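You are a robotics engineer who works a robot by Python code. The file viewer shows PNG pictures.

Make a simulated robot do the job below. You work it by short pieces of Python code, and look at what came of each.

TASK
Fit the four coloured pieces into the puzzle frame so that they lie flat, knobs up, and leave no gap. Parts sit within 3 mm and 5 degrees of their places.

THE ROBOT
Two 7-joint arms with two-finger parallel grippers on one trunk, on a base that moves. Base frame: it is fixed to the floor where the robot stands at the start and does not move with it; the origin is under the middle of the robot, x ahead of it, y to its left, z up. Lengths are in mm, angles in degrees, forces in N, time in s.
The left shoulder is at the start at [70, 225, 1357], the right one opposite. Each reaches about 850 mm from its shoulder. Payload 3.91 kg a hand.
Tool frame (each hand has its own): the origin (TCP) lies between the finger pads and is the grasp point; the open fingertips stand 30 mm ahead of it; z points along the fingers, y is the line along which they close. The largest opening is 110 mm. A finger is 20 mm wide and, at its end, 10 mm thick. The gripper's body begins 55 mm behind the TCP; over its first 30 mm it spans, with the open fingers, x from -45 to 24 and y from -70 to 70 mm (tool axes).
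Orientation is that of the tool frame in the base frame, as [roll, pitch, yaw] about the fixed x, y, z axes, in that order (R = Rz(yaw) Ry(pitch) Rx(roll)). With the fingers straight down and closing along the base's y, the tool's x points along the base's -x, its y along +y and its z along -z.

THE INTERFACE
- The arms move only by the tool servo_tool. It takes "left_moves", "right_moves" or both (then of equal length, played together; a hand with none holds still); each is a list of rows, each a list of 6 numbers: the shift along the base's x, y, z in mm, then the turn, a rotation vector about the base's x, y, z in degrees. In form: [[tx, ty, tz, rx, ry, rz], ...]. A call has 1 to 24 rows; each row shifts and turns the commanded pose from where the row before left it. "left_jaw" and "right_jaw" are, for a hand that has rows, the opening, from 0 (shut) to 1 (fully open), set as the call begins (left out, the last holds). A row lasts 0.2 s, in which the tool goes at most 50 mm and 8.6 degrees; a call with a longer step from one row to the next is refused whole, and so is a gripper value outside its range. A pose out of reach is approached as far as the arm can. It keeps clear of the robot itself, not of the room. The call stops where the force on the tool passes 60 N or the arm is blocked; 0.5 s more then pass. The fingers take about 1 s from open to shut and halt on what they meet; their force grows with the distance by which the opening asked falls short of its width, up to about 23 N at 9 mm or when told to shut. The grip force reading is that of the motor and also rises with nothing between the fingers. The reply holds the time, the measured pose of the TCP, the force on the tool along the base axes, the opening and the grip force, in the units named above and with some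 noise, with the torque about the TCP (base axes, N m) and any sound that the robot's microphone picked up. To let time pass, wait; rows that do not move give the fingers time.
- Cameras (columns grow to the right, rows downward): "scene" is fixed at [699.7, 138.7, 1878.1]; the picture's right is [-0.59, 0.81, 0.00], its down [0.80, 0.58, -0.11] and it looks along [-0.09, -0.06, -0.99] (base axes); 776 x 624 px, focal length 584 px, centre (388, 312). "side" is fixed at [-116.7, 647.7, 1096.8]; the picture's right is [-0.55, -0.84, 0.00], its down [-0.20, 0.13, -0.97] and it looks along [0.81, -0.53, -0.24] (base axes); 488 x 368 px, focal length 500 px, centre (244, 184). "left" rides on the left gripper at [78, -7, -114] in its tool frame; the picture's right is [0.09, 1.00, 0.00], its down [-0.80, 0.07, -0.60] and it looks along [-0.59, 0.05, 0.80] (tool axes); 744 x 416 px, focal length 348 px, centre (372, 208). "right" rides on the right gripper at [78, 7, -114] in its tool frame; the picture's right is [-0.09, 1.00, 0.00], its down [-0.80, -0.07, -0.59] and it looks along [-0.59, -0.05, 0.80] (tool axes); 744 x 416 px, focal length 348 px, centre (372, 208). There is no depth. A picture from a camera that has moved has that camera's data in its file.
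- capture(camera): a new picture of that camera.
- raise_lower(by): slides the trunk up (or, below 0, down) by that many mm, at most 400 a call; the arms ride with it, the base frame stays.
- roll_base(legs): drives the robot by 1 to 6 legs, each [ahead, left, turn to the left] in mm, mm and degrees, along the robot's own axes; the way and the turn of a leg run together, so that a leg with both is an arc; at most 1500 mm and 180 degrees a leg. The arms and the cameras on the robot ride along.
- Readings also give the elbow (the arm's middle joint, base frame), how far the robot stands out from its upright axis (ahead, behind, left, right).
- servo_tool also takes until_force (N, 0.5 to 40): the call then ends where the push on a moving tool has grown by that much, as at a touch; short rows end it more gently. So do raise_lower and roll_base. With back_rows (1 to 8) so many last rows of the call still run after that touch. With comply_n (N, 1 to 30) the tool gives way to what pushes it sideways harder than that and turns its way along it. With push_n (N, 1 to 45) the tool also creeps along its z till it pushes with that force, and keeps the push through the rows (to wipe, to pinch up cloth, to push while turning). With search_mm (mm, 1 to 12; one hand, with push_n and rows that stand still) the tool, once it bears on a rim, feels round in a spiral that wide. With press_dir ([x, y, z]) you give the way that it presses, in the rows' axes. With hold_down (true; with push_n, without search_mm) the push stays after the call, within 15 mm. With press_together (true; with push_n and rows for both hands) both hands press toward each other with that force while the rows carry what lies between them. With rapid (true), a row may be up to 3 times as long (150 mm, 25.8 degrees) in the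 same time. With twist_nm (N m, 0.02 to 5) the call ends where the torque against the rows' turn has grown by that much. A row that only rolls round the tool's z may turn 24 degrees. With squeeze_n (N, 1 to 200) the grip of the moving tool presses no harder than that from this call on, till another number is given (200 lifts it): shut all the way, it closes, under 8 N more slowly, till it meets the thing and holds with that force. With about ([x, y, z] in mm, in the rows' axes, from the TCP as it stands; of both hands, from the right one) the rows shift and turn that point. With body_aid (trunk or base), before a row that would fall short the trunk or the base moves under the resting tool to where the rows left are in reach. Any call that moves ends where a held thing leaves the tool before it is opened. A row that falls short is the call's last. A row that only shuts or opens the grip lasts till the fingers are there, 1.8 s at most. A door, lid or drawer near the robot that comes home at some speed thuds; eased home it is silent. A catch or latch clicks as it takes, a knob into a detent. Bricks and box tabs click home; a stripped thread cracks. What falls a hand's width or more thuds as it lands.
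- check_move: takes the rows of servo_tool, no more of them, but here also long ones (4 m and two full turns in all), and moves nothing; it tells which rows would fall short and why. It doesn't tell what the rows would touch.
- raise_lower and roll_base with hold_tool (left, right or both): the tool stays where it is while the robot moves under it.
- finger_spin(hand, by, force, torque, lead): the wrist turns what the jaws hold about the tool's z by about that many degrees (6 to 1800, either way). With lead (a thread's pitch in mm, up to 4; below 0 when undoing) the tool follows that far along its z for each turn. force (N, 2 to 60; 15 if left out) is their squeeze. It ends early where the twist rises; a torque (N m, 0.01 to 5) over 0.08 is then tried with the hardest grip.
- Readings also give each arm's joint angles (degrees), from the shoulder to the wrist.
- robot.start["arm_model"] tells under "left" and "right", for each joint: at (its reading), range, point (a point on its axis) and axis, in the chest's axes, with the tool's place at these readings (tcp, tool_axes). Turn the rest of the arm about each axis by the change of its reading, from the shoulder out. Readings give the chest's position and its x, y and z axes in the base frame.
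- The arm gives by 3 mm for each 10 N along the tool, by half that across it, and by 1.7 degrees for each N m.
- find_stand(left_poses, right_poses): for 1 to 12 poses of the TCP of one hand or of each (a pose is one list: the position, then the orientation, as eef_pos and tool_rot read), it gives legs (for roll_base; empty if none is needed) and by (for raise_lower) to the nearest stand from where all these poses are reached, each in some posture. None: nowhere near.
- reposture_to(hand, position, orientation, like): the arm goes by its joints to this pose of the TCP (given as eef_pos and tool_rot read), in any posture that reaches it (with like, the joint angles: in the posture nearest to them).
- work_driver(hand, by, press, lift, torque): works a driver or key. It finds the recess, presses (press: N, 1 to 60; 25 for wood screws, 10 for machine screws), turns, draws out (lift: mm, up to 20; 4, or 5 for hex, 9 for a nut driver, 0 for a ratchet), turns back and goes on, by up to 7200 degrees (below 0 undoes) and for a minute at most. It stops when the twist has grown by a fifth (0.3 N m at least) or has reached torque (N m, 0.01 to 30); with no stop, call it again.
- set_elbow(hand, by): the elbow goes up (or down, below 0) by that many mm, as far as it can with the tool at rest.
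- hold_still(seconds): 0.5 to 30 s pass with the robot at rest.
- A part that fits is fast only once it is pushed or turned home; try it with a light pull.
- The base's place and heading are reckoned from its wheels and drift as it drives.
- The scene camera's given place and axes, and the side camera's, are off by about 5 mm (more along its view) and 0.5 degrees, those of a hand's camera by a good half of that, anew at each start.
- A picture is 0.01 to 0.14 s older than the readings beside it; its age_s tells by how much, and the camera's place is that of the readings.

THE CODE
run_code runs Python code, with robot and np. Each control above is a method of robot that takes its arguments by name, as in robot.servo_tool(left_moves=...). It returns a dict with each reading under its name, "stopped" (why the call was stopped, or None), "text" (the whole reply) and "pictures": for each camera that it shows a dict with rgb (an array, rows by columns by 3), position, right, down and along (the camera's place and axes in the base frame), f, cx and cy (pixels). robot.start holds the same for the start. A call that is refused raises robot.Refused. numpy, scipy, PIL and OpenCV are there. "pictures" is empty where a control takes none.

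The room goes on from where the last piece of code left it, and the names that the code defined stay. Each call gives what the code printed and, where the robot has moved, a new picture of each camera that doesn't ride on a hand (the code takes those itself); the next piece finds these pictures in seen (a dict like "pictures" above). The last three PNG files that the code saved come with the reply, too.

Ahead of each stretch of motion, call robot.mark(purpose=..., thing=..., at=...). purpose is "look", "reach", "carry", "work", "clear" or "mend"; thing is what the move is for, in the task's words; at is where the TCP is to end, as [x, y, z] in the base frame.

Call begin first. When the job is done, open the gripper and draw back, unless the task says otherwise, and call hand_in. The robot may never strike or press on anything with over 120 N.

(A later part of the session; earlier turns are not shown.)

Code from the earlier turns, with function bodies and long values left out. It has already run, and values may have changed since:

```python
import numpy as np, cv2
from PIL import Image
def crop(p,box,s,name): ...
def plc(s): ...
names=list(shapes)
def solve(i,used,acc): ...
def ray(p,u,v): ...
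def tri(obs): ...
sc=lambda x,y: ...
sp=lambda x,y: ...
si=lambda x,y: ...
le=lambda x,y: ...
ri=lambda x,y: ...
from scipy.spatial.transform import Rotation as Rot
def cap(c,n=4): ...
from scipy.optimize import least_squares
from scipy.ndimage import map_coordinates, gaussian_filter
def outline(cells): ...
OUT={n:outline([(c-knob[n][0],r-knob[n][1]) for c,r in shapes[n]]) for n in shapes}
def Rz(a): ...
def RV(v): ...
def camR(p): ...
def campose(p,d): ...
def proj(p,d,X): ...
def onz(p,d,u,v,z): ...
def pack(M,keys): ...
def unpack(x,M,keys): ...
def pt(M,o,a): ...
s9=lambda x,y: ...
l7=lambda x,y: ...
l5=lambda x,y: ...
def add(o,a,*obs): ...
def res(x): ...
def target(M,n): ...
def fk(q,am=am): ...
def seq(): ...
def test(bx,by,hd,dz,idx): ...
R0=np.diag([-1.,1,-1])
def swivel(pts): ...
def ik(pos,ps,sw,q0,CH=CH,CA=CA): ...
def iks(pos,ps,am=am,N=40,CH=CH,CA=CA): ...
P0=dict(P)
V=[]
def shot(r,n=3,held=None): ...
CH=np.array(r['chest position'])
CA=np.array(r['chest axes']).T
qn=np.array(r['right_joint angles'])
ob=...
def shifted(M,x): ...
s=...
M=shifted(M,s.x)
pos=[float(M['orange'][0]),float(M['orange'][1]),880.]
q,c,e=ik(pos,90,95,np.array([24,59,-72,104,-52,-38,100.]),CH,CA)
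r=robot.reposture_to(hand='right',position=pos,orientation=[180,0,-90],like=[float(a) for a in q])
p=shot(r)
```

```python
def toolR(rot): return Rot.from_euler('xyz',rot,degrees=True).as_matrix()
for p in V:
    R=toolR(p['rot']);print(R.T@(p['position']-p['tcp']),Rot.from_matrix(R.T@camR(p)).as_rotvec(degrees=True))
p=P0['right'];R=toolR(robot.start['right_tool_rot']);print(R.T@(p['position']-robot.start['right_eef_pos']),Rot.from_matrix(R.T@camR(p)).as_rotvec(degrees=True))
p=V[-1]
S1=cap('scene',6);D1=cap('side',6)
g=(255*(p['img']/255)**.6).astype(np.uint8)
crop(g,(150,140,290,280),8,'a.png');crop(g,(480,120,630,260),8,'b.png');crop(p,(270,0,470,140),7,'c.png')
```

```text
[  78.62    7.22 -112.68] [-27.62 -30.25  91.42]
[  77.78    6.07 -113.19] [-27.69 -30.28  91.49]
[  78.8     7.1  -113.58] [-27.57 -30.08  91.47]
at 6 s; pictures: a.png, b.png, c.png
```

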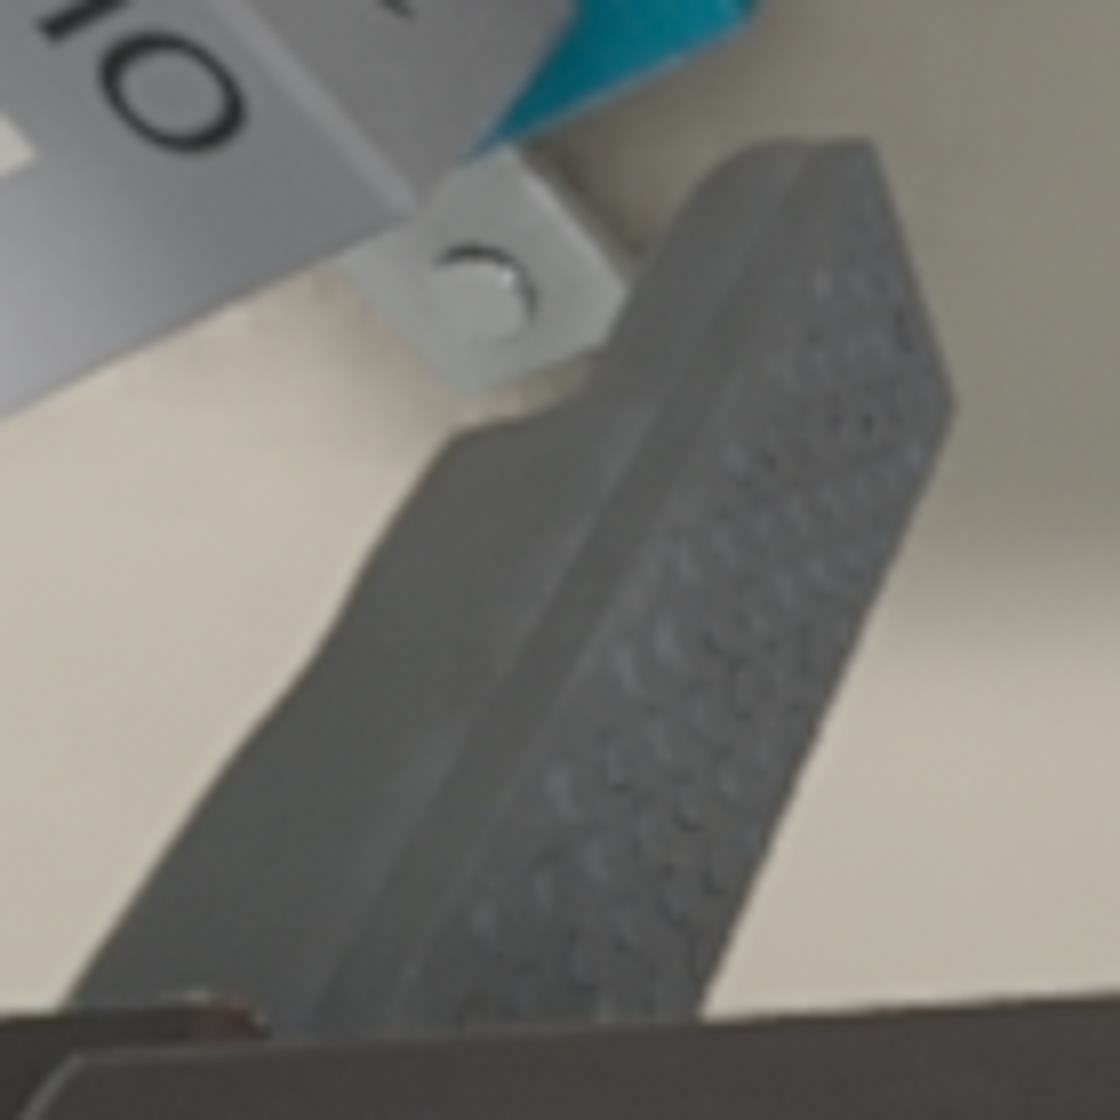

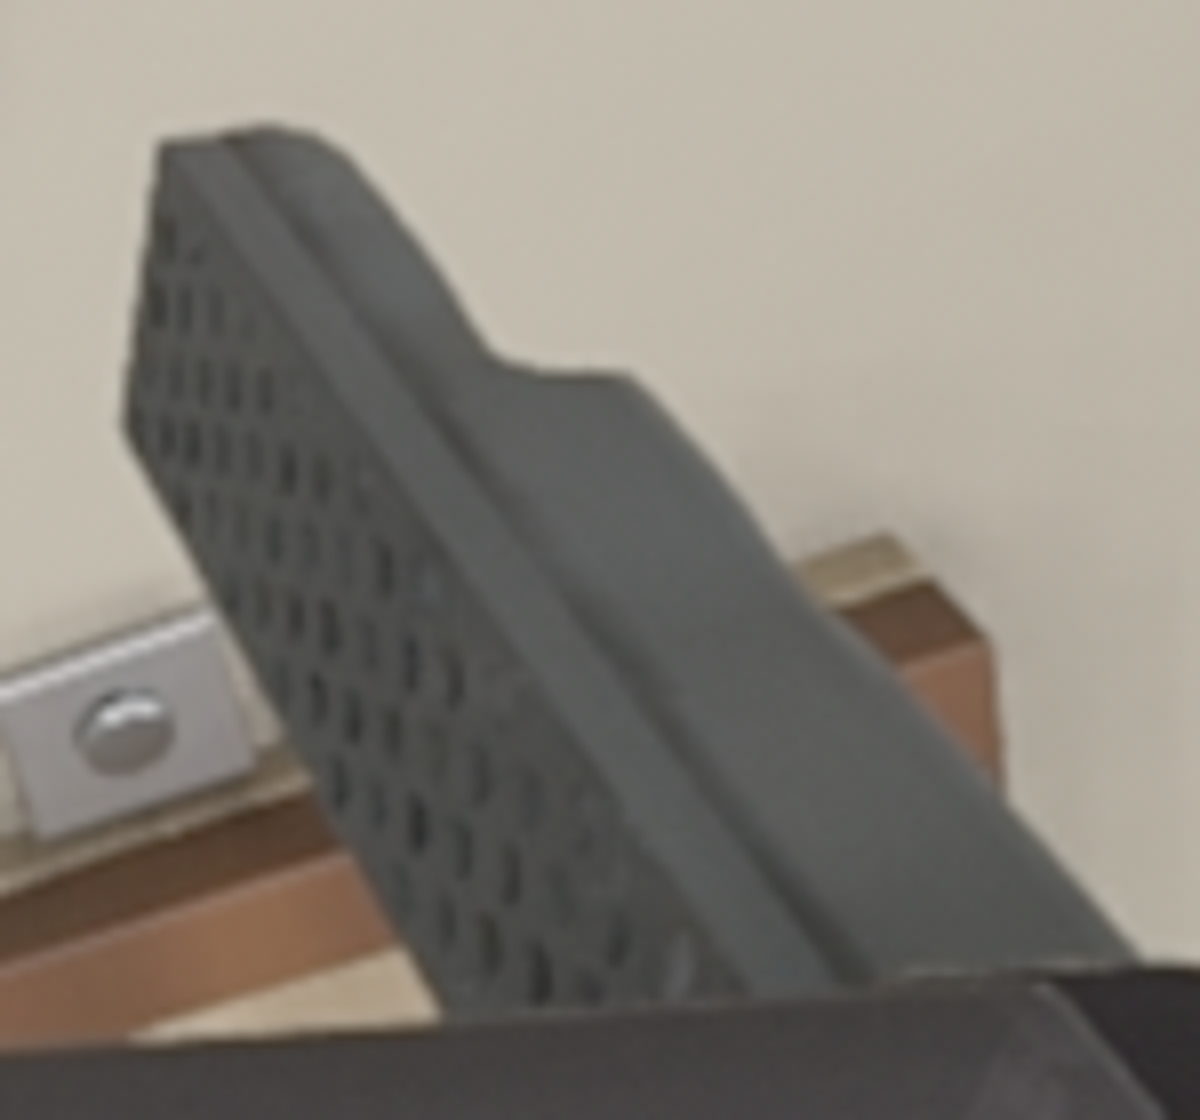

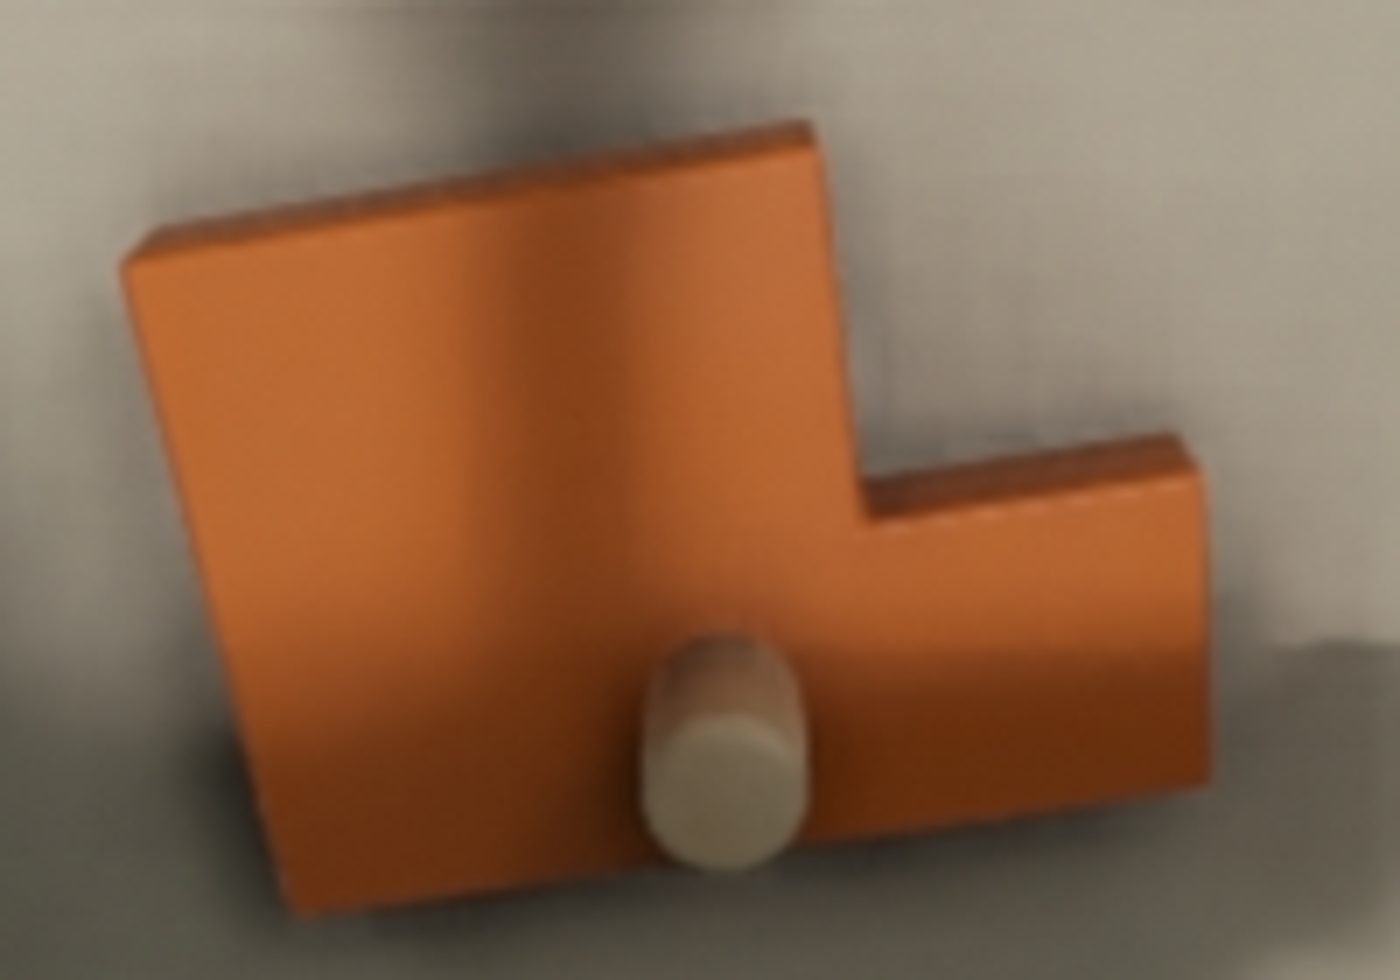

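```python
import time
# G = c,s,w,g,bs,kr,h,kh,hf ; local point = A@G ; z=0 is the top face
def Av(**k):
    A=np.zeros((3,9));ix=dict(c=0,s=1,w=2,g=3,bs=4,kr=5,h=6,kh=7,hf=8)
    for n,v in k.items(): A[:len(v),ix[n]]=v
    return A
def poly_samples(Vs,step,G0,closed=True,margin=2.):
    A=[];T=[];I=[]
    for i in range(len(Vs)):
        a,b=Vs[i],Vs[(i+1)%len(Vs)];d=(b-a)@G0;L=np.linalg.norm(d)
        for t in np.linspace(margin/L,1-margin/L,max(2,int(L/step))): A.append(a+(b-a)*t);T.append(d/L);I.append(i)
    return A,T,I
G0=np.array([30,.9,16,0,0,7,12,22,12.])
MOD={};SOL={}
def build(name,polys,circles=()):
    A=[];T=[];I=[]
    for k,Vs in enumerate(polys):
        a,t,i=poly_samples(Vs,2.,G0);A+=a;T+=t;I+=[100*k+j for j in i]
    for k,z in enumerate(circles):
        for an in np.arange(0,360,15):
            cs,sn=np.cos(np.radians(an)),np.sin(np.radians(an));A.append(Av(kr=[cs,sn],kh=[0,0,z]));T.append([-sn,cs,0]);I.append(900+k)
    MOD[name]=(np.array(A),np.array(T),np.array(I))
for n in names:
    Vs=[Av(c=v,s=m) for v,m in zip(*OUT[n])]
    build(n,[Vs,[v+Av(h=[0,0,-1]) for v in Vs]],(1,0))
    SOL[n]=[(Vs,Av(h=[0,0,-1]),Av()),([Av(kr=[np.cos(a),np.sin(a)]) for a in np.arange(12)*np.pi/6],Av(),Av(kh=[0,0,1]))]
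fo=[Av(c=[2*a,3*b],w=[a,b]) for a,b in [(-1,-1),(1,-1),(1,1),(-1,1)]]
fi=[Av(c=[-2,-2],g=[-1,0],bs=[0,-1]),Av(c=[-1,-2],bs=[-1,-1]),Av(c=[-1,-3],g=[0,-1],bs=[-1,0]),Av(c=[2,-3],g=[1,-1]),Av(c=[2,1],g=[1,0],bs=[0,1]),Av(c=[1,1],bs=[1,1]),Av(c=[1,3],g=[0,1],bs=[1,0]),Av(c=[-2,3],g=[-1,1])]
fb=[Av(c=[.5+a/2,-.5+b/2],bs=[-a,-b]) for a,b in [(-1,-1),(1,-1),(1,1),(-1,1)]]
dn=Av(hf=[0,0,-1])
build('frame',[fo,fi,fb]+[[v+dn for v in L] for L in (fo,fi,fb)])
SOL['frame']=[(L,dn,Av()) for L in (fo,fi,fb)]
def P6(x): return np.array(x[:3],float),RV([x[4],x[5],0])@Rz(x[3])
MT=np.array([78.2,6.9,-113.5]);MR=RV([-27.63,-30.2,91.46])
def toolpose(v,Q):
    d=Q[v['key']];return v['T'][0]+d[:3],RV(d[3:])@v['T'][1]
def vcam(v,Q):
    t,R=toolpose(v,Q)
    if not v['hand']: return t,R
    m=Q['mount'];return t+R@(MT+m[:3]),R@RV(m[3:])@MR
def opose(v,Q,key):
    t,R=P6(Q[key])
    if key.endswith('_h'):
        a,B=toolpose(v,Q);return a+B@R0@t,B@R0@R
    return t,R
def prj(v,Q,key,L):
    o,R=vcam(v,Q);t,B=opose(v,Q,key);Y=(L@B.T+t-o)@R;p=v['p']
    z=np.maximum(Y[:,2],1)
    return np.c_[p['cx']+p['f']*Y[:,0]/z,p['cy']+p['f']*Y[:,1]/z]
def occluded(v,Q,X):
    o,_=vcam(v,Q);G=Q['G'];occ=np.zeros(len(X),bool)
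    for sh,key in v['objs']:
        t,B=opose(v,Q,key);a=(X-t)@B;d=(o-t)@B-a;d/=np.linalg.norm(d,axis=1)[:,None]
        for Vs,lo,hi in SOL[sh]:
            W=np.array([w@G for w in Vs])[:,:2];zl,zh=(lo@G)[2],(hi@G)[2]
            for i in range(len(W)):
                p0=W[i];e=W[(i+1)%len(W)]-p0
                den=d[:,0]*e[1]-d[:,1]*e[0]+1e-12;w=p0-a[:,:2]
                s=(w[:,0]*e[1]-w[:,1]*e[0])/den;u=(w[:,0]*d[:,1]-w[:,1]*d[:,0])/den;z=a[:,2]+s*d[:,2]
                occ|=(s>.3)&(u>=0)&(u<=1)&(z>zl)&(z<zh)
        tops=[([0],0),([1],1)] if sh!='frame' else [([0,1,2],0)]
        for ids,j in tops:
            zh=(SOL[sh][j][2]@G)[2];s=(zh-a[:,2])/d[:,2];h=a[:,:2]+d[:,:2]*s[:,None];ins=np.zeros(len(X),bool)
            for k in ids:
                W=np.array([w@G for w in SOL[sh][k][0]])[:,:2]
                for i in range(len(W)):
                    p0,p1=W[i],W[(i+1)%len(W)]
                    ins^=((p0[1]>h[:,1])!=(p1[1]>h[:,1]))&(h[:,0]<(p1[0]-p0[0])*(h[:,1]-p0[1])/(p1[1]-p0[1]+1e-12)+p0[0])
            occ|=ins&(s>.3)
    return occ
def tproj(Q,L,f=348.4):
    m=Q['mount'];Y=(np.array(L,float)-MT-m[:3])@(RV(m[3:])@MR);return np.c_[372+f*Y[:,0]/Y[:,2],208+f*Y[:,1]/Y[:,2]]
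def handmask(Q,w):
    m=np.zeros((416,744),np.uint8)
    cv2.fillPoly(m,[np.array([[60,416],[100,325],[138,263],[632,236],[685,305],[700,416]])],1)
    for s in (-1,1):
        for th,z0,z1 in [(10,0,30),(17,-55,10)]:
            L=[[x,s*(w/2+y),z] for x in(-11,11) for y in (0,th) for z in(z0,z1)]
            cv2.fillConvexPoly(m,cv2.convexHull(tproj(Q,L).round().astype(np.int32)),1)
    return cv2.dilate(m,np.ones((7,7),np.uint8))
def mkview(p,key,objs,hand=True,mask=None):
    v=dict(p=p,key=key,objs=objs,hand=hand)
    if hand:
        R1=toolR(p['rot']);R2=camR(p)@MR.T;R=Rot.from_matrix([R1,R2]).mean().as_matrix()
        v['T']=((p['tcp']+p['position']-R@MT)/2,R);v['mask']=handmask(Q,p['width']);PR[key]=(np.zeros(6),np.array([.4]*3+[.07]*3))
    else:
        v['T']=(np.array(p['position']),camR(p));v['mask']=np.zeros(p['rgb'].shape[:2],np.uint8)
        for pl in (mask or []): cv2.fillPoly(v['mask'],[np.array(pl,np.int32)],1)
    if key not in Q: Q[key]=np.zeros(6)
    v['sm']=[gaussian_filter(p['img'][...,i],.6) for i in range(3)]
    return v
def match(v,Q,rad,sep=2.6):
    items=[]
    for sh,key in v['objs']:
        A,T,I=MOD[sh];L=A@Q['G'];t,B=opose(v,Q,key);uv=prj(v,Q,key,L);tg=prj(v,Q,key,L+T*.1)-uv
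        ln=np.linalg.norm(tg,axis=1)+1e-9;tg/=ln[:,None];H,W=v['mask'].shape
        ok=(uv[:,0]>3)&(uv[:,0]<W-3)&(uv[:,1]>3)&(uv[:,1]<H-3)&~occluded(v,Q,L@B.T+t)
        ok[ok]=v['mask'][uv[ok,1].astype(int),uv[ok,0].astype(int)]==0
        items.append((sh,key,A[ok],uv[ok],tg[ok],I[ok]+1000*len(items),ln[ok]*10))
    U=np.concatenate([i[3] for i in items]);II=np.concatenate([i[5] for i in items]);v['m']=[];v['vis']=U
    for sh,key,A,uv,tg,I,sc_ in items:
        if not len(uv) or key in v.get('skip',()): continue
        n=np.c_[-tg[:,1],tg[:,0]];D=U[None]-uv[:,None]
        al=np.abs((D*tg[:,None]).sum(2));ac=np.abs((D*n[:,None]).sum(2))
        near=np.where((II[None]!=I[:,None])&(al<np.maximum(1.2*sc_,1)[:,None]),ac,99).min(1)
        ts=np.arange(-rad-1,rad+1.01,.25);pts=uv[:,None]+n[:,None]*ts[None,:,None]
        pr=np.stack([map_coordinates(c,[pts[...,1]-.5,pts[...,0]-.5],order=1,mode='nearest') for c in v['sm']],-1)
        g=np.linalg.norm(pr[:,4:]-pr[:,:-4],axis=2);tt=ts[2:-2]
        lim=np.minimum(rad,near/2)
        gm=np.where(np.abs(tt)[None]<=lim[:,None],g,0);k=np.clip(gm.argmax(1),2,len(tt)-3);ar=np.arange(len(k))
        g0,g1,g2=g[ar,k-2],g[ar,k],g[ar,k+2]
        ok=(near>sep)&(g1>3.5)&(g1>=g[ar,k-1])&(g1>=g[ar,k+1])&(2*g1-g0-g2>.02*g1)
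        off=tt[k]+.5*.5*(g0-g2)/(g0-2*g1+g2-1e-9)
        w=np.minimum(1,g1/12)*np.minimum(1,np.sqrt(sc_))
        if ok.any(): v['m'].append((key,A[ok],(uv+n*off[:,None])[ok],n[ok],w[ok],I[ok]%1000))
def vres(v,Q,raw=False):
    r=[((prj(v,Q,key,A@Q['G'])-uv)*n).sum(1)*(1 if raw else w/.5) for key,A,uv,n,w,I in v['m']]
    return np.concatenate(r) if r else np.zeros(0)
FP=np.array([[150+872/8,140+141/8],[150+956/8,140+402/8],[480+161/8,120+141/8],[480+121/8,120+424/8]])
def pres(Q):
    r=[(Q[k]-m)/s for k,(m,s) in PR.items()]
    zt=Q['zt'][0]
    for k in FLAT: r.append([(Q[k][2]-zt-Q['G'][6])/.05,Q[k][4]/.02,Q[k][5]/.02])
    for k in SEAT: r.append([(Q[k][2]-(Q['frame'][2]-Q['G'][8]+Q['G'][6]))/.05,Q[k][4]/.02,Q[k][5]/.02])
    r.append(Q['frame'][4:]/.02)
    fx,fz=Q['fing'];r.append((tproj(Q,[[fx,-55,fz],[-fx,-55,fz],[fx,55,fz],[-fx,55,fz]])-FP).ravel()/.5)
    return np.concatenate(r)
def fit(views,keys,rads=(5,3,2,1.5),show=True):
    for rad in rads:
        for v in views: match(v,Q,rad)
        for it in range(3):
            x=pack(Q,keys);own=[k for k in keys for _ in Q[k]]
            rs=[vres(v,Q) for v in views]+[pres(Q)];Js=[np.zeros((len(a),len(x))) for a in rs]
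            for j,k in enumerate(own):
                y=x.copy();y[j]+=1e-3;Q2=unpack(y,Q,keys)
                for i,v in enumerate(views):
                    if k=='G' or k==v['key'] or (k=='mount' and v['hand']) or k in [m[0] for m in v['m']]: Js[i][:,j]=(vres(v,Q2)-rs[i])/1e-3
                Js[-1][:,j]=(pres(Q2)-rs[-1])/1e-3
            ws=[1/np.sqrt(1+(a/(.6*rad))**2) for a in rs[:-1]]+[np.ones(len(rs[-1]))]
            w=np.concatenate(ws);J=np.vstack(Js)*w[:,None];rr=np.concatenate(rs)*w
            H=J.T@J+1e-3*np.eye(len(x));Q.update(unpack(x-np.linalg.solve(H,J.T@rr),Q,keys))
    sd=unpack(np.sqrt(np.diag(np.linalg.inv(H))),Q,keys)
    if show:
        for k in keys: print(k,Q[k],'+-',sd[k])
        print([(v['key'],len(vres(v,Q)),round(float(np.median(np.abs(vres(v,Q,True)))),2)) for v in views if v['m']])
def overlay(v,name,box=None,s=2,gam=.75):
    p=v['p'];H,W=v['mask'].shape;box=box or (0,0,W,H)
    im=(255*(p['img']/255)**gam).astype(np.uint8)[box[1]:box[3],box[0]:box[2]]
    im=cv2.resize(im,None,fx=s,fy=s,interpolation=cv2.INTER_CUBIC);match(v,Q,1.5)
    for u in v['vis']: cv2.circle(im,tuple(int(a) for a in (u-box[:2])*s),1,(255,0,0),-1)
    for key,A,uv,n,w,I in v['m']:
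        for u in prj(v,Q,key,A@Q['G']): cv2.circle(im,tuple(int(a) for a in (u-box[:2])*s),1,(0,255,255),-1)
    Image.fromarray(im).save(name)
Q=dict(G=G0.copy(),zt=np.array([757.8]),mount=np.zeros(6),fing=np.array([10.,30]))
PR=dict(G=(G0,np.array([.3,.5,1,.5,.5,.5,1,1,1.5])),mount=(np.zeros(6),np.array([2.5]*3+[.3]*3)),fing=(np.array([10,30.]),np.array([1,.5])))
for n in names: Q[n]=np.array([*M[n][:2],770.3,M[n][2],0,0])
Q['purple'][2]+=3;PR['purple']=(Q['purple'].copy(),np.array([20,20,5,10,4,4.]))
Q['frame']=np.array([*M['frame'][:2],775.4,M['frame'][2],0,0])
FLAT=['yellow','orange','green'];SEAT=[]
allo=[(n,n) for n in names+['frame']]
for c,p in [('scene',P0['scene']),('side',P0['side']),('left',P0['left'])]:
    R=camR(p);Q[c]=np.r_[R@M[c][:3]+[-4,7.6,0],R@M[c][3:]];PR[c]=(np.array([-4,7.6,0,0,0,0]),np.array([7,7,5 if c!='left' else 2.5,.4,.4,.7]))
vs=mkview(P0['scene'],'scene',allo,False,[[[515,250],[515,300],[545,325],[610,340],[640,330],[640,250]]])
vs1=mkview(S1,'scene',[('frame','frame'),('green','green')],False)
vd=mkview(P0['side'],'side',allo,False)
vl=mkview(P0['left'],'left',allo[1:3]+allo[4:],False,[[[135,240],[190,166],[230,134],[258,136],[260,180],[225,250],[744,270],[744,416],[0,416]],[[477,190],[488,156],[515,156],[600,275],[510,275]]])
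v0=mkview(V[0],'v0',allo);v1=mkview(V[1],'v1',allo)
print(tproj(Q,[[10,-55,30],[-10,-55,30],[10,55,30],[-10,55,30]])-FP)
Q['mount']=np.r_[MR@M['right'][:3],MR@M['right'][3:]]
VIEWS=[vs,vs1,vd,vl,v0,v1]
t0=time.time();fit(VIEWS,list(Q),(8,5,3,2,1.5,1.5));print(time.time()-t0)
overlay(v0,'a.png');overlay(v1,'b.png');overlay(vl,'c.png')
```

```text
[[-8.91 -7.64]
 [-7.38 -3.59]
 [-5.47 -7.37]
 [-5.58 -3.38]]
G [29.94  0.61 16.06  0.44  0.2   6.72 13.77 21.31 10.88] +- [0.07 0.05 0.09 0.08 0.04 0.05 0.12 0.16 0.07]
zt [758.56] +- [0.85]
mount [ 3.03 -2.95 -0.32 -0.12  0.07  0.22] +- [0.31 0.35 0.56 0.09 0.09 0.11]
fing [ 9.16 29.99] +- [0.13 0.48]
purple [ 759.97 -275.23  771.88   45.1     0.03   -1.31] +- [1.2  1.29 0.94 0.39 0.37 0.55]
yellow [626.26  31.71 772.32   5.74   0.    -0.  ] +- [0.6  0.55 0.83 0.18 0.02 0.02]
orange [603.08 182.6  772.35   3.31  -0.    -0.  ] +- [0.41 0.37 0.83 0.13 0.02 0.02]
green [774.91 374.96 772.32   3.97   0.    -0.  ] +- [0.66 0.63 0.83 0.22 0.02 0.02]
frame [469.06 398.24 777.55  20.6   -0.    -0.01] +- [0.44 0.55 0.83 0.11 0.02 0.02]
scene [-2.2   4.21 -2.84  0.21  0.1   0.55] +- [2.84 2.67 1.89 0.13 0.14 0.11]
side [-1.94  7.02 -2.15  0.13 -0.01  0.16] +- [1.63 1.64 1.09 0.03 0.05 0.11]
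left [-5.43  2.73  0.93  0.16  0.    0.38] +- [0.63 0.61 0.67 0.05 0.07 0.11]
v0 [-0.2  -0.09  0.1  -0.03  0.02 -0.03] +- [0.36 0.36 0.32 0.06 0.06 0.06]
v1 [ 0.19  0.12 -0.08  0.04  0.03 -0.01] +- [0.36 0.36 0.32 0.06 0.07 0.06]
[('scene', 628, 0.15), ('scene', 449, 0.13), ('side', 1726, 0.15), ('left', 1014, 0.17), ('v0', 563, 0.15), ('v1', 258, 0.19)]
8.88921594619751
at 6 s; pictures: a.png, b.png, c.png
```

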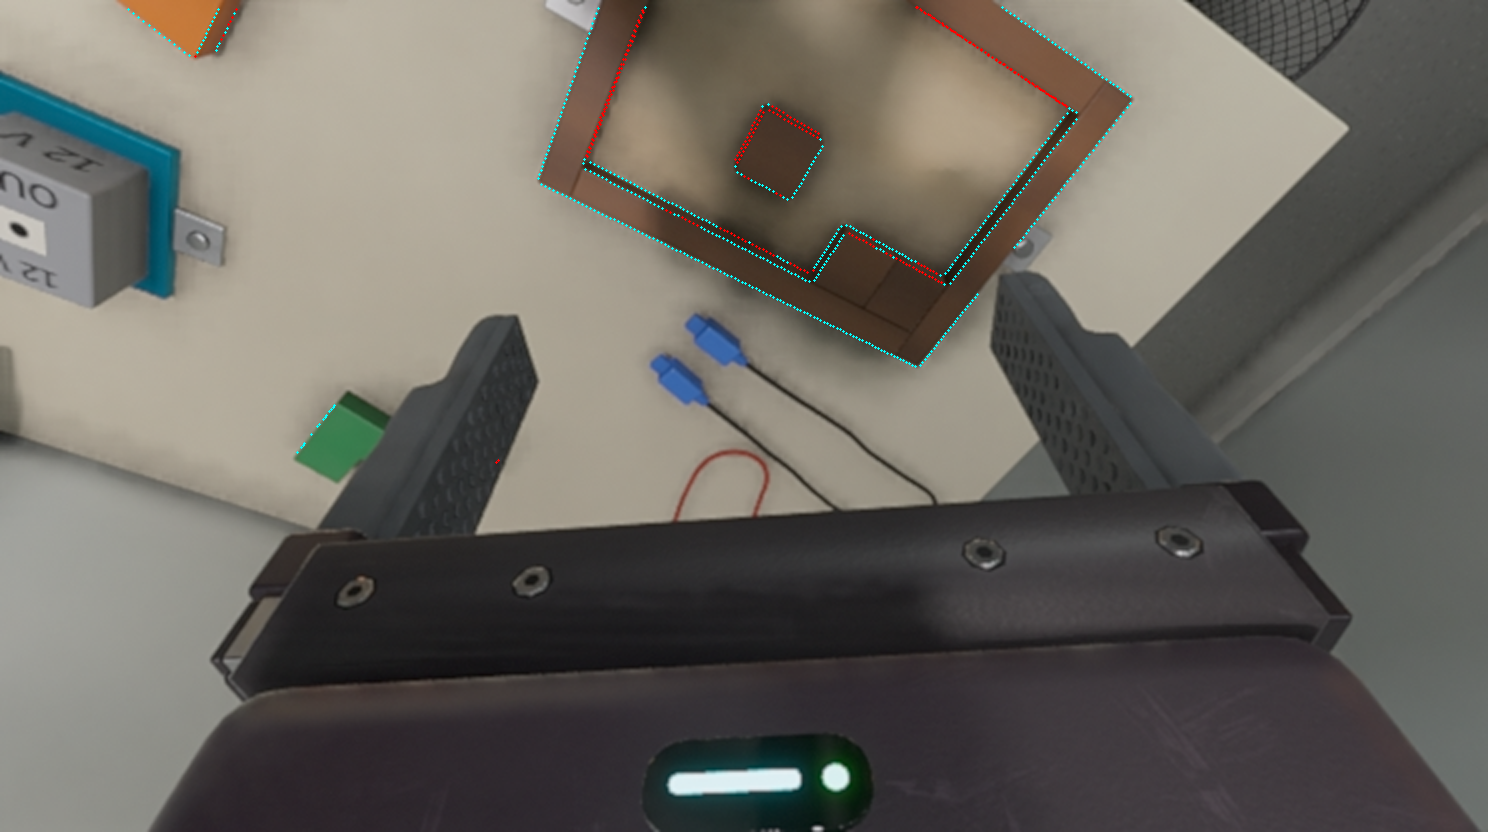

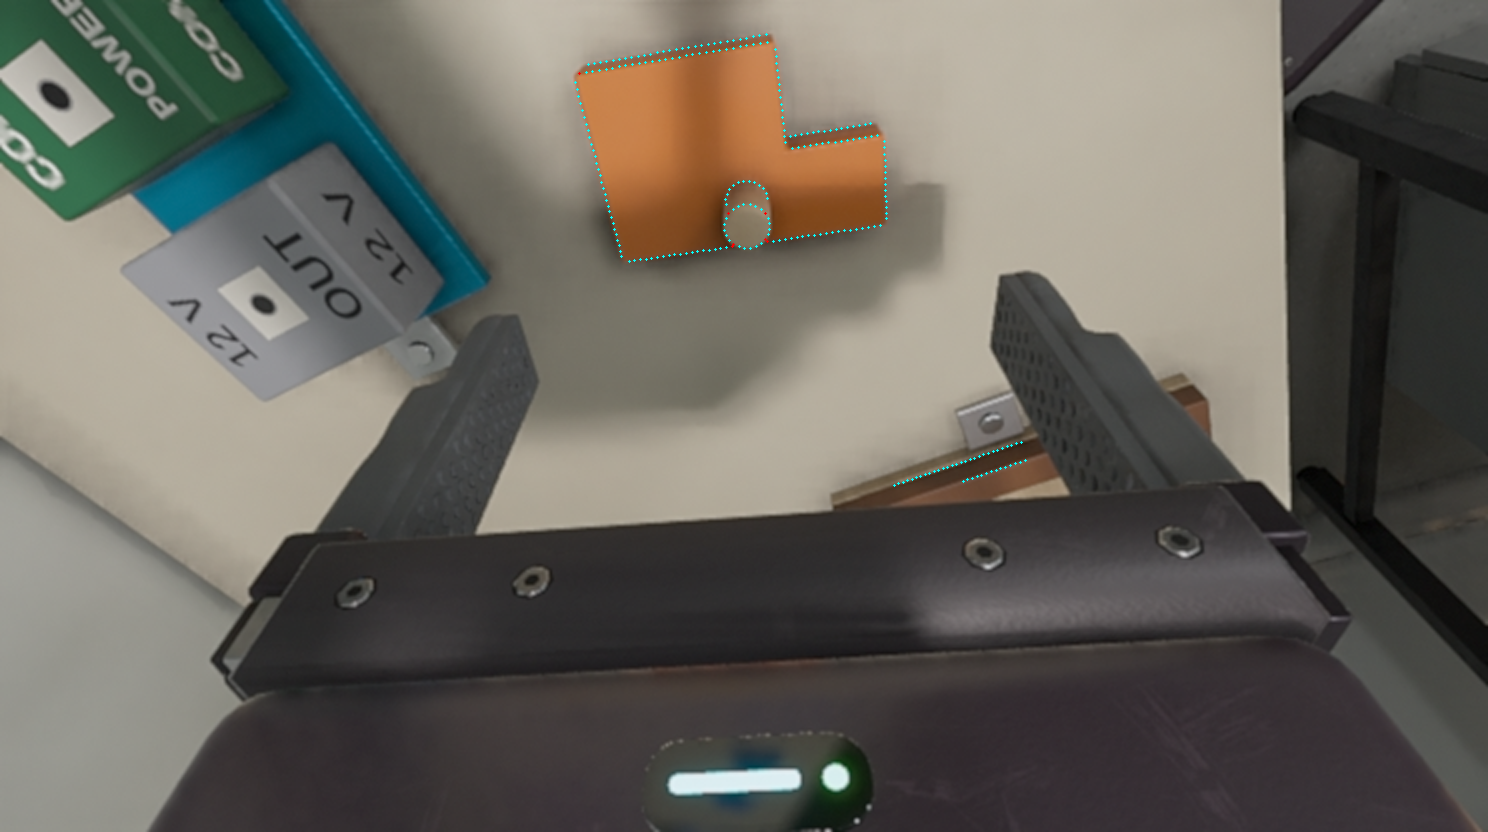

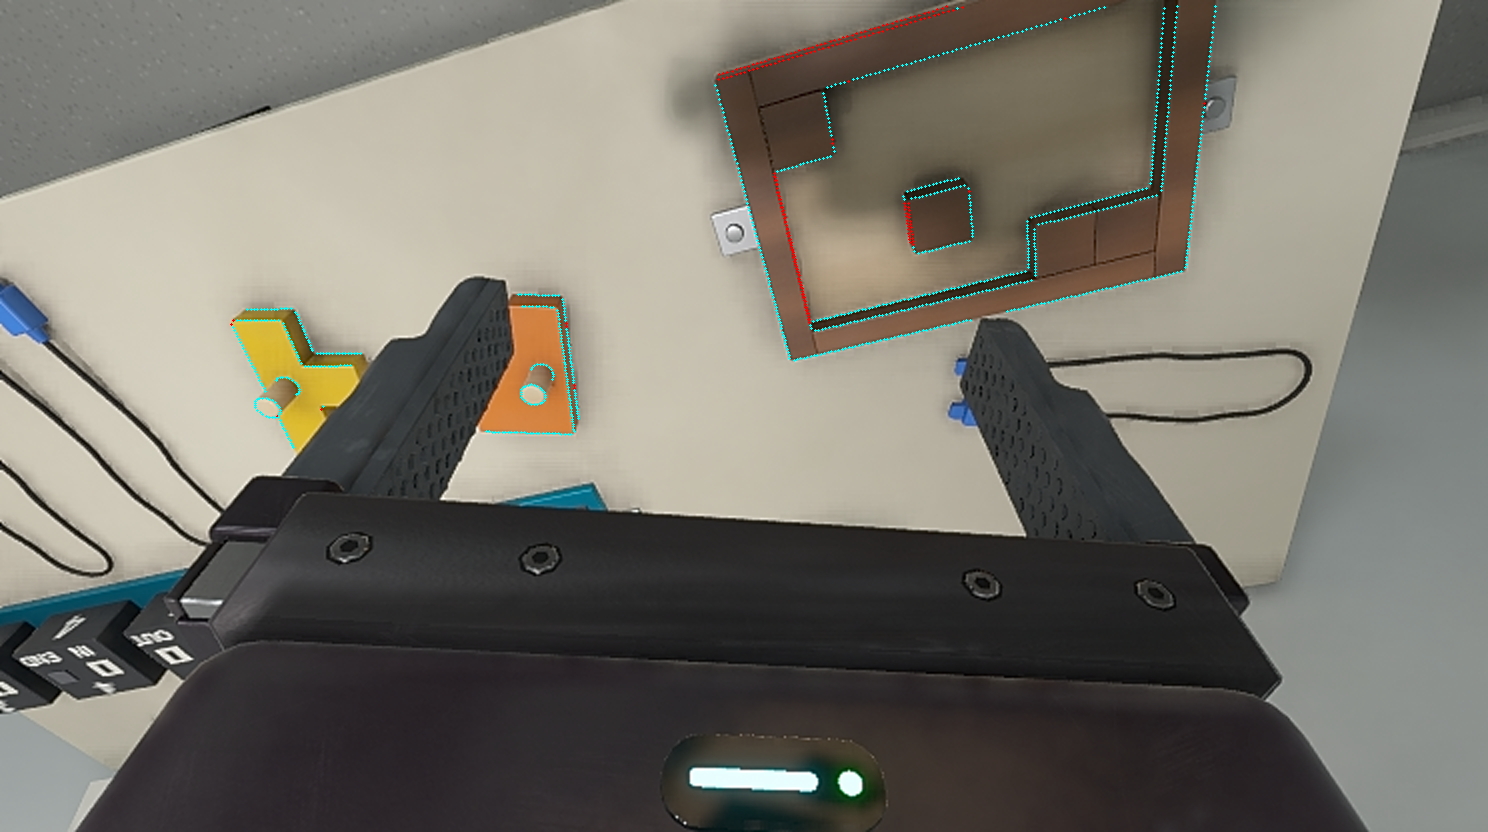

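```python
from scipy.interpolate import PchipInterpolator
cmd=np.array([pos[0],pos[1],880.,90.])
def plan(way,speed=38,turn=7.5,nmin=3,start=None):
    W=np.array([cmd if start is None else start]+[np.array(w,float) for w in way])
    d=np.diff(W,axis=0);seg=np.maximum(np.linalg.norm(d[:,:3],axis=1)/speed,np.abs(d[:,3])/turn)+1e-6
    s=np.r_[0,np.cumsum(seg)];f=PchipInterpolator(s,W)
    n=int(min(24,max(nmin,np.ceil(s[-1]+2))))
    w=np.ones(n);w[0]=.5;w[-1]=.35
    if n>3: w[-2]=.75
    pts=f(np.r_[0,np.cumsum(w)]/w.sum()*s[-1]);D=np.diff(pts,axis=0)
    return [[float(a[0]),float(a[1]),float(a[2]),0.,0.,float(a[3])] for a in D]
def meas(r):
    R=toolR(r['right_tool_rot'])@R0.T;y=np.degrees(np.arctan2(R[1,0],R[0,0]));y=cmd[3]+(y-cmd[3]+180)%360-180
    return np.r_[r['right_eef_pos'],y]
def brief(r):
    print('t',r['clock'],'stopped',r['stopped'],'cmd',cmd,'meas-cmd',meas(r)-cmd,'rot',r['right_tool_rot'],'F',r['right_wrist_force'],'w',r['right_width'],'grip',r['right_grip_force'],'q',r['right_joint angles'],'chest',r['chest position'],[l for l in r['text'].split('\n') if 'sound' in l or 'heard' in l or 'mean' in l])
def go(way,jaw=None,speed=38,turn=7.5,nmin=3,**kw):
    global cmd,r
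    rows=plan(way,speed,turn,nmin)
    if jaw is not None: kw['right_jaw']=jaw
    r=robot.servo_tool(right_moves=rows,**kw);cmd=np.array(way[-1],float);brief(r);return r
k=Q['orange'];g=np.array([k[0],k[1],k[2]+33.5,90])
robot.mark(purpose='reach',thing='orange piece',at=[float(a) for a in g[:3]])
go([g+[0,0,30,0],g],jaw=.33,speed=20)
p=shot(r);v2=mkview(p,'v2',allo);VIEWS.append(v2)
fit(VIEWS,list(Q),(4,2,1.5));overlay(v2,'a.png')
t,R=toolpose(v2,Q);print('piece in tool',R.T@(Q['orange'][:3]-t))
```

```text
t 7.7 stopped None cmd [603.08 182.6  805.85  90.  ] meas-cmd [-1.08 -1.3  -0.05  0.1 ] rot [179.8, -0.2, -89.9] F [0.2, 0.0, 0.3] w 36.2 grip 0.1 q [27.8, 60.5, -77.7, 106.0, -50.8, -36.7, 82.2] chest [236.9, 105.6, 1357.1] []
G [29.98  0.59 16.12  0.46  0.21  6.78 13.78 21.2  10.88] +- [0.06 0.04 0.08 0.07 0.04 0.04 0.1  0.14 0.07]
zt [757.8] +- [0.73]
mount [ 3.05 -3.07 -0.36 -0.16  0.07  0.21] +- [0.29 0.34 0.56 0.08 0.09 0.1 ]
fing [ 9.16 29.98] +- [0.13 0.48]
purple [ 760.32 -276.1   771.     45.15    0.02   -1.39] +- [1.07 1.11 0.84 0.39 0.37 0.56]
yellow [626.38  31.46 771.57   5.74   0.    -0.  ] +- [0.49 0.44 0.71 0.18 0.02 0.02]
orange [603.19 182.54 771.6    3.27  -0.    -0.  ] +- [0.3  0.31 0.71 0.12 0.02 0.02]
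green [775.26 375.23 771.58   3.97   0.    -0.  ] +- [0.56 0.57 0.71 0.22 0.02 0.02]
frame [468.94 398.55 776.89  20.59  -0.    -0.  ] +- [0.41 0.52 0.72 0.1  0.02 0.02]
scene [-2.    4.13 -1.73  0.21  0.1   0.55] +- [2.82 2.66 1.71 0.13 0.14 0.1 ]
side [-3.01  7.72 -2.08  0.14  0.    0.16] +- [1.47 1.57 1.08 0.03 0.05 0.11]
left [-5.73  2.75  0.73  0.17 -0.    0.38] +- [0.59 0.6  0.66 0.05 0.07 0.1 ]
v0 [-0.27  0.04 -0.07 -0.04  0.02 -0.04] +- [0.35 0.35 0.3  0.06 0.06 0.06]
v1 [ 0.3  -0.08 -0.36  0.03  0.02 -0.03] +- [0.28 0.27 0.27 0.06 0.06 0.06]
v2 [-0.03  0.07  0.45  0.01  0.02  0.03] +- [0.28 0.28 0.29 0.07 0.07 0.06]
[('scene', 625, 0.15), ('scene', 449, 0.13), ('side', 1730, 0.15), ('left', 1016, 0.17), ('v0', 564, 0.15), ('v1', 259, 0.2), ('v2', 174, 0.26)]
piece in tool [-1.33 -1.21 34.62]
at 8 s; pictures: scene, side, r.png, a.png
```

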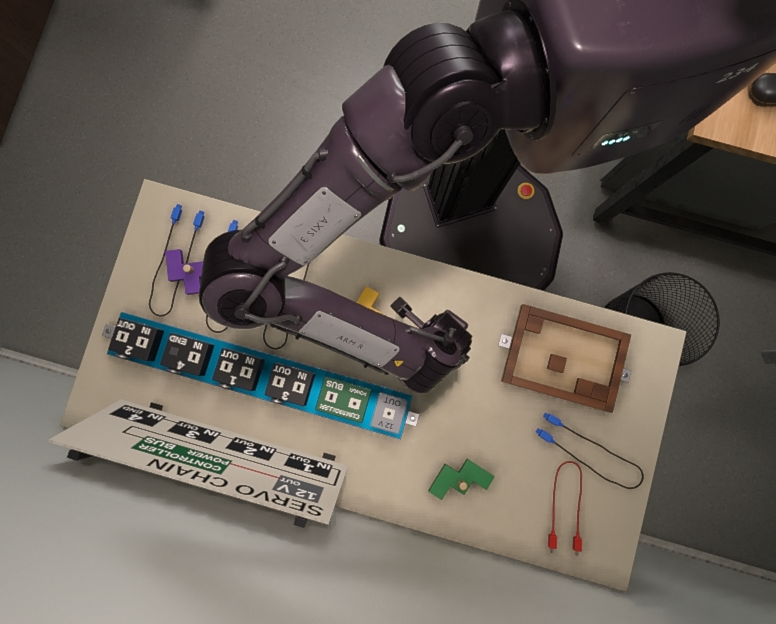

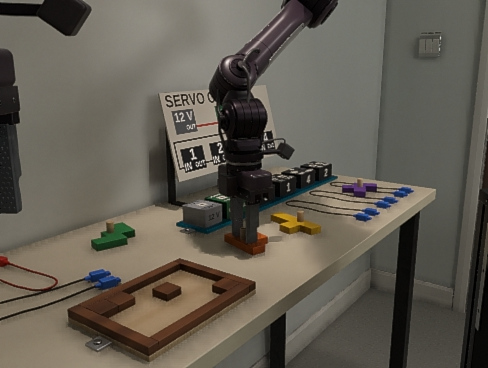

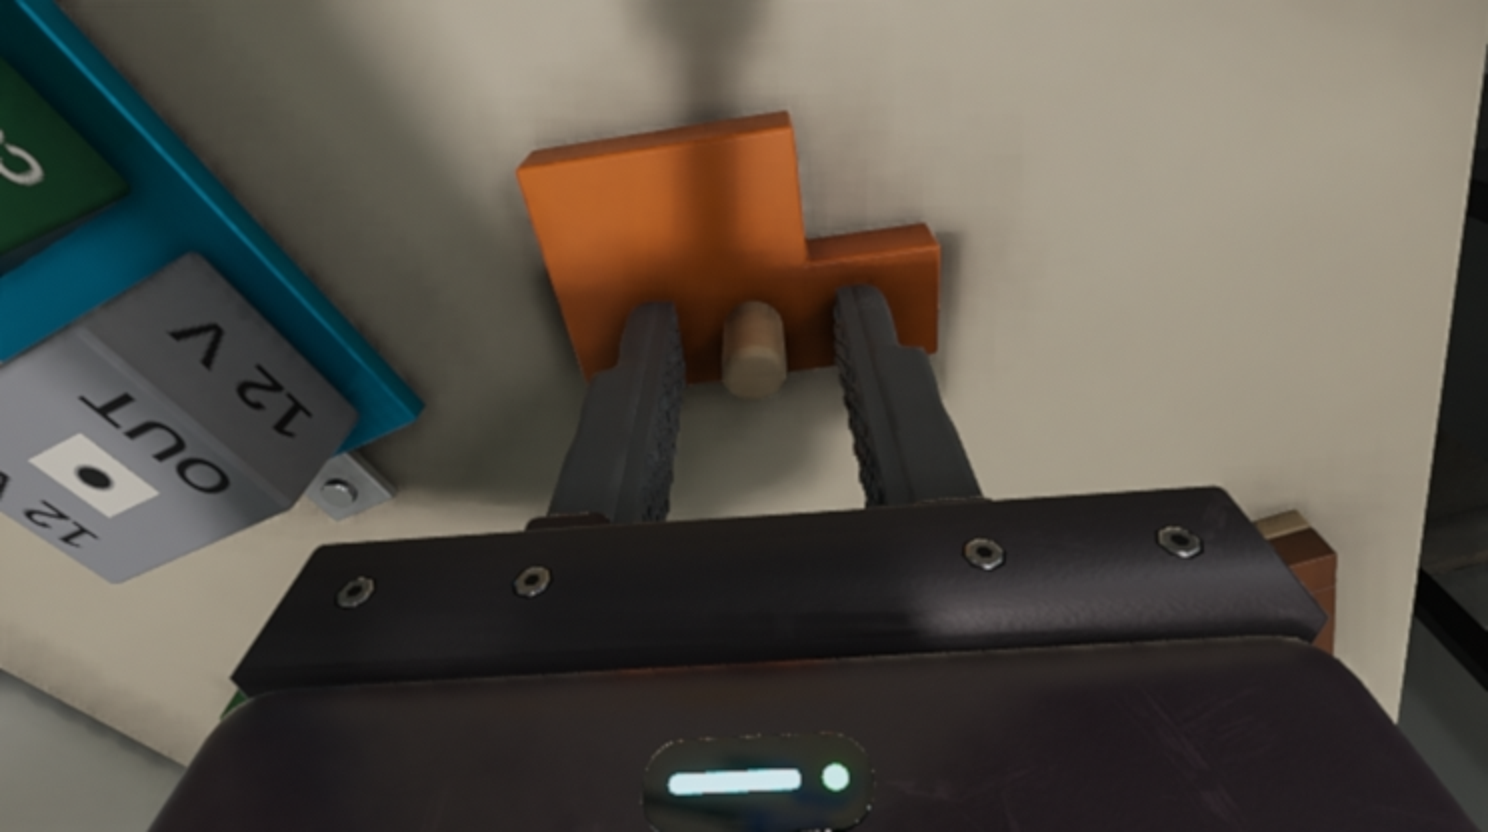

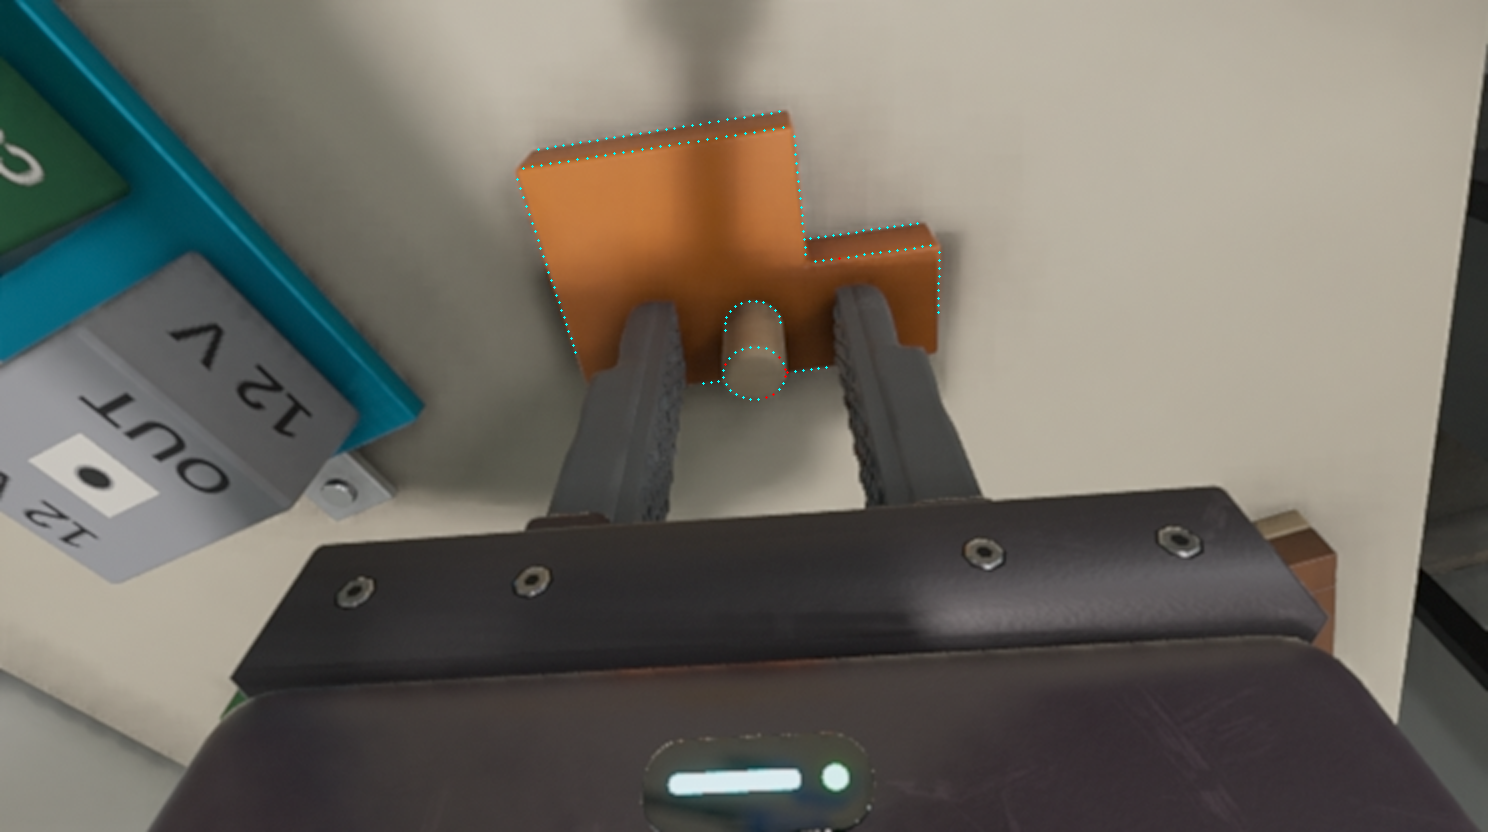

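```python
def grip(d):
    global cmd,r
    d=np.array(d,float)
    r=robot.servo_tool(right_moves=[[*map(float,d),0,0,0]]+[[0]*6]*3,right_jaw=0.);cmd=cmd+np.r_[d,0];brief(r)
def inhand(n,v):
    t,R=toolpose(v,Q);a,B=P6(Q[n]);l=(R@R0).T@(a-t);C=(R@R0).T@B
    return np.array([l[0],0,l[2],np.degrees(np.arctan2(C[1,0],C[0,0])),0,0])
state={n:n for n in names}
def objs(): return [(n,state[n]) for n in names]+[('frame','frame')]
def newview():
    p=shot(r);v=mkview(p,'v%d'%(len(V)-1),objs());VIEWS.append(v);return v
grip([1.2,1.3,-1.5])
state['orange']='orange0_h';v=newview();Q['orange0_h']=inhand('orange',v);print(Q['orange0_h'])
PR['orange0_h']=(Q['orange0_h'].copy(),np.array([3,.3,2,10,.5,.5]))
fit([v],['orange0_h',v['key']],(5,3,2,1.5));overlay(v,'a.png')
```

```text
t 8.6 stopped None cmd [604.28 183.9  804.35  90.  ] meas-cmd [-1.38 -1.    1.55  0.3 ] rot [-179.9, -0.1, -89.7] F [0.9, -1.1, 1.8] w 12.6 grip 23.2 q [27.8, 60.4, -77.8, 105.9, -50.3, -37.1, 82.0] chest [236.9, 105.6, 1357.1] ['left_mean force: [-0.12, 0.37, -0.27]', 'right_mean force: [0.35, -0.02, 1.0]']
[ -0.26   0.   -34.31 -86.97   0.     0.  ]
orange0_h [  0.01  -0.12 -33.97 -86.9   -0.13   0.17] +- [0.04 0.04 0.11 0.07 0.16 0.16]
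v3 [ 0. -0.  0.  0. -0. -0.] +- [0.4  0.4  0.4  0.07 0.07 0.07]
[('v3', 172, 0.17)]
at 9 s; pictures: scene, side, r.png, a.png
```

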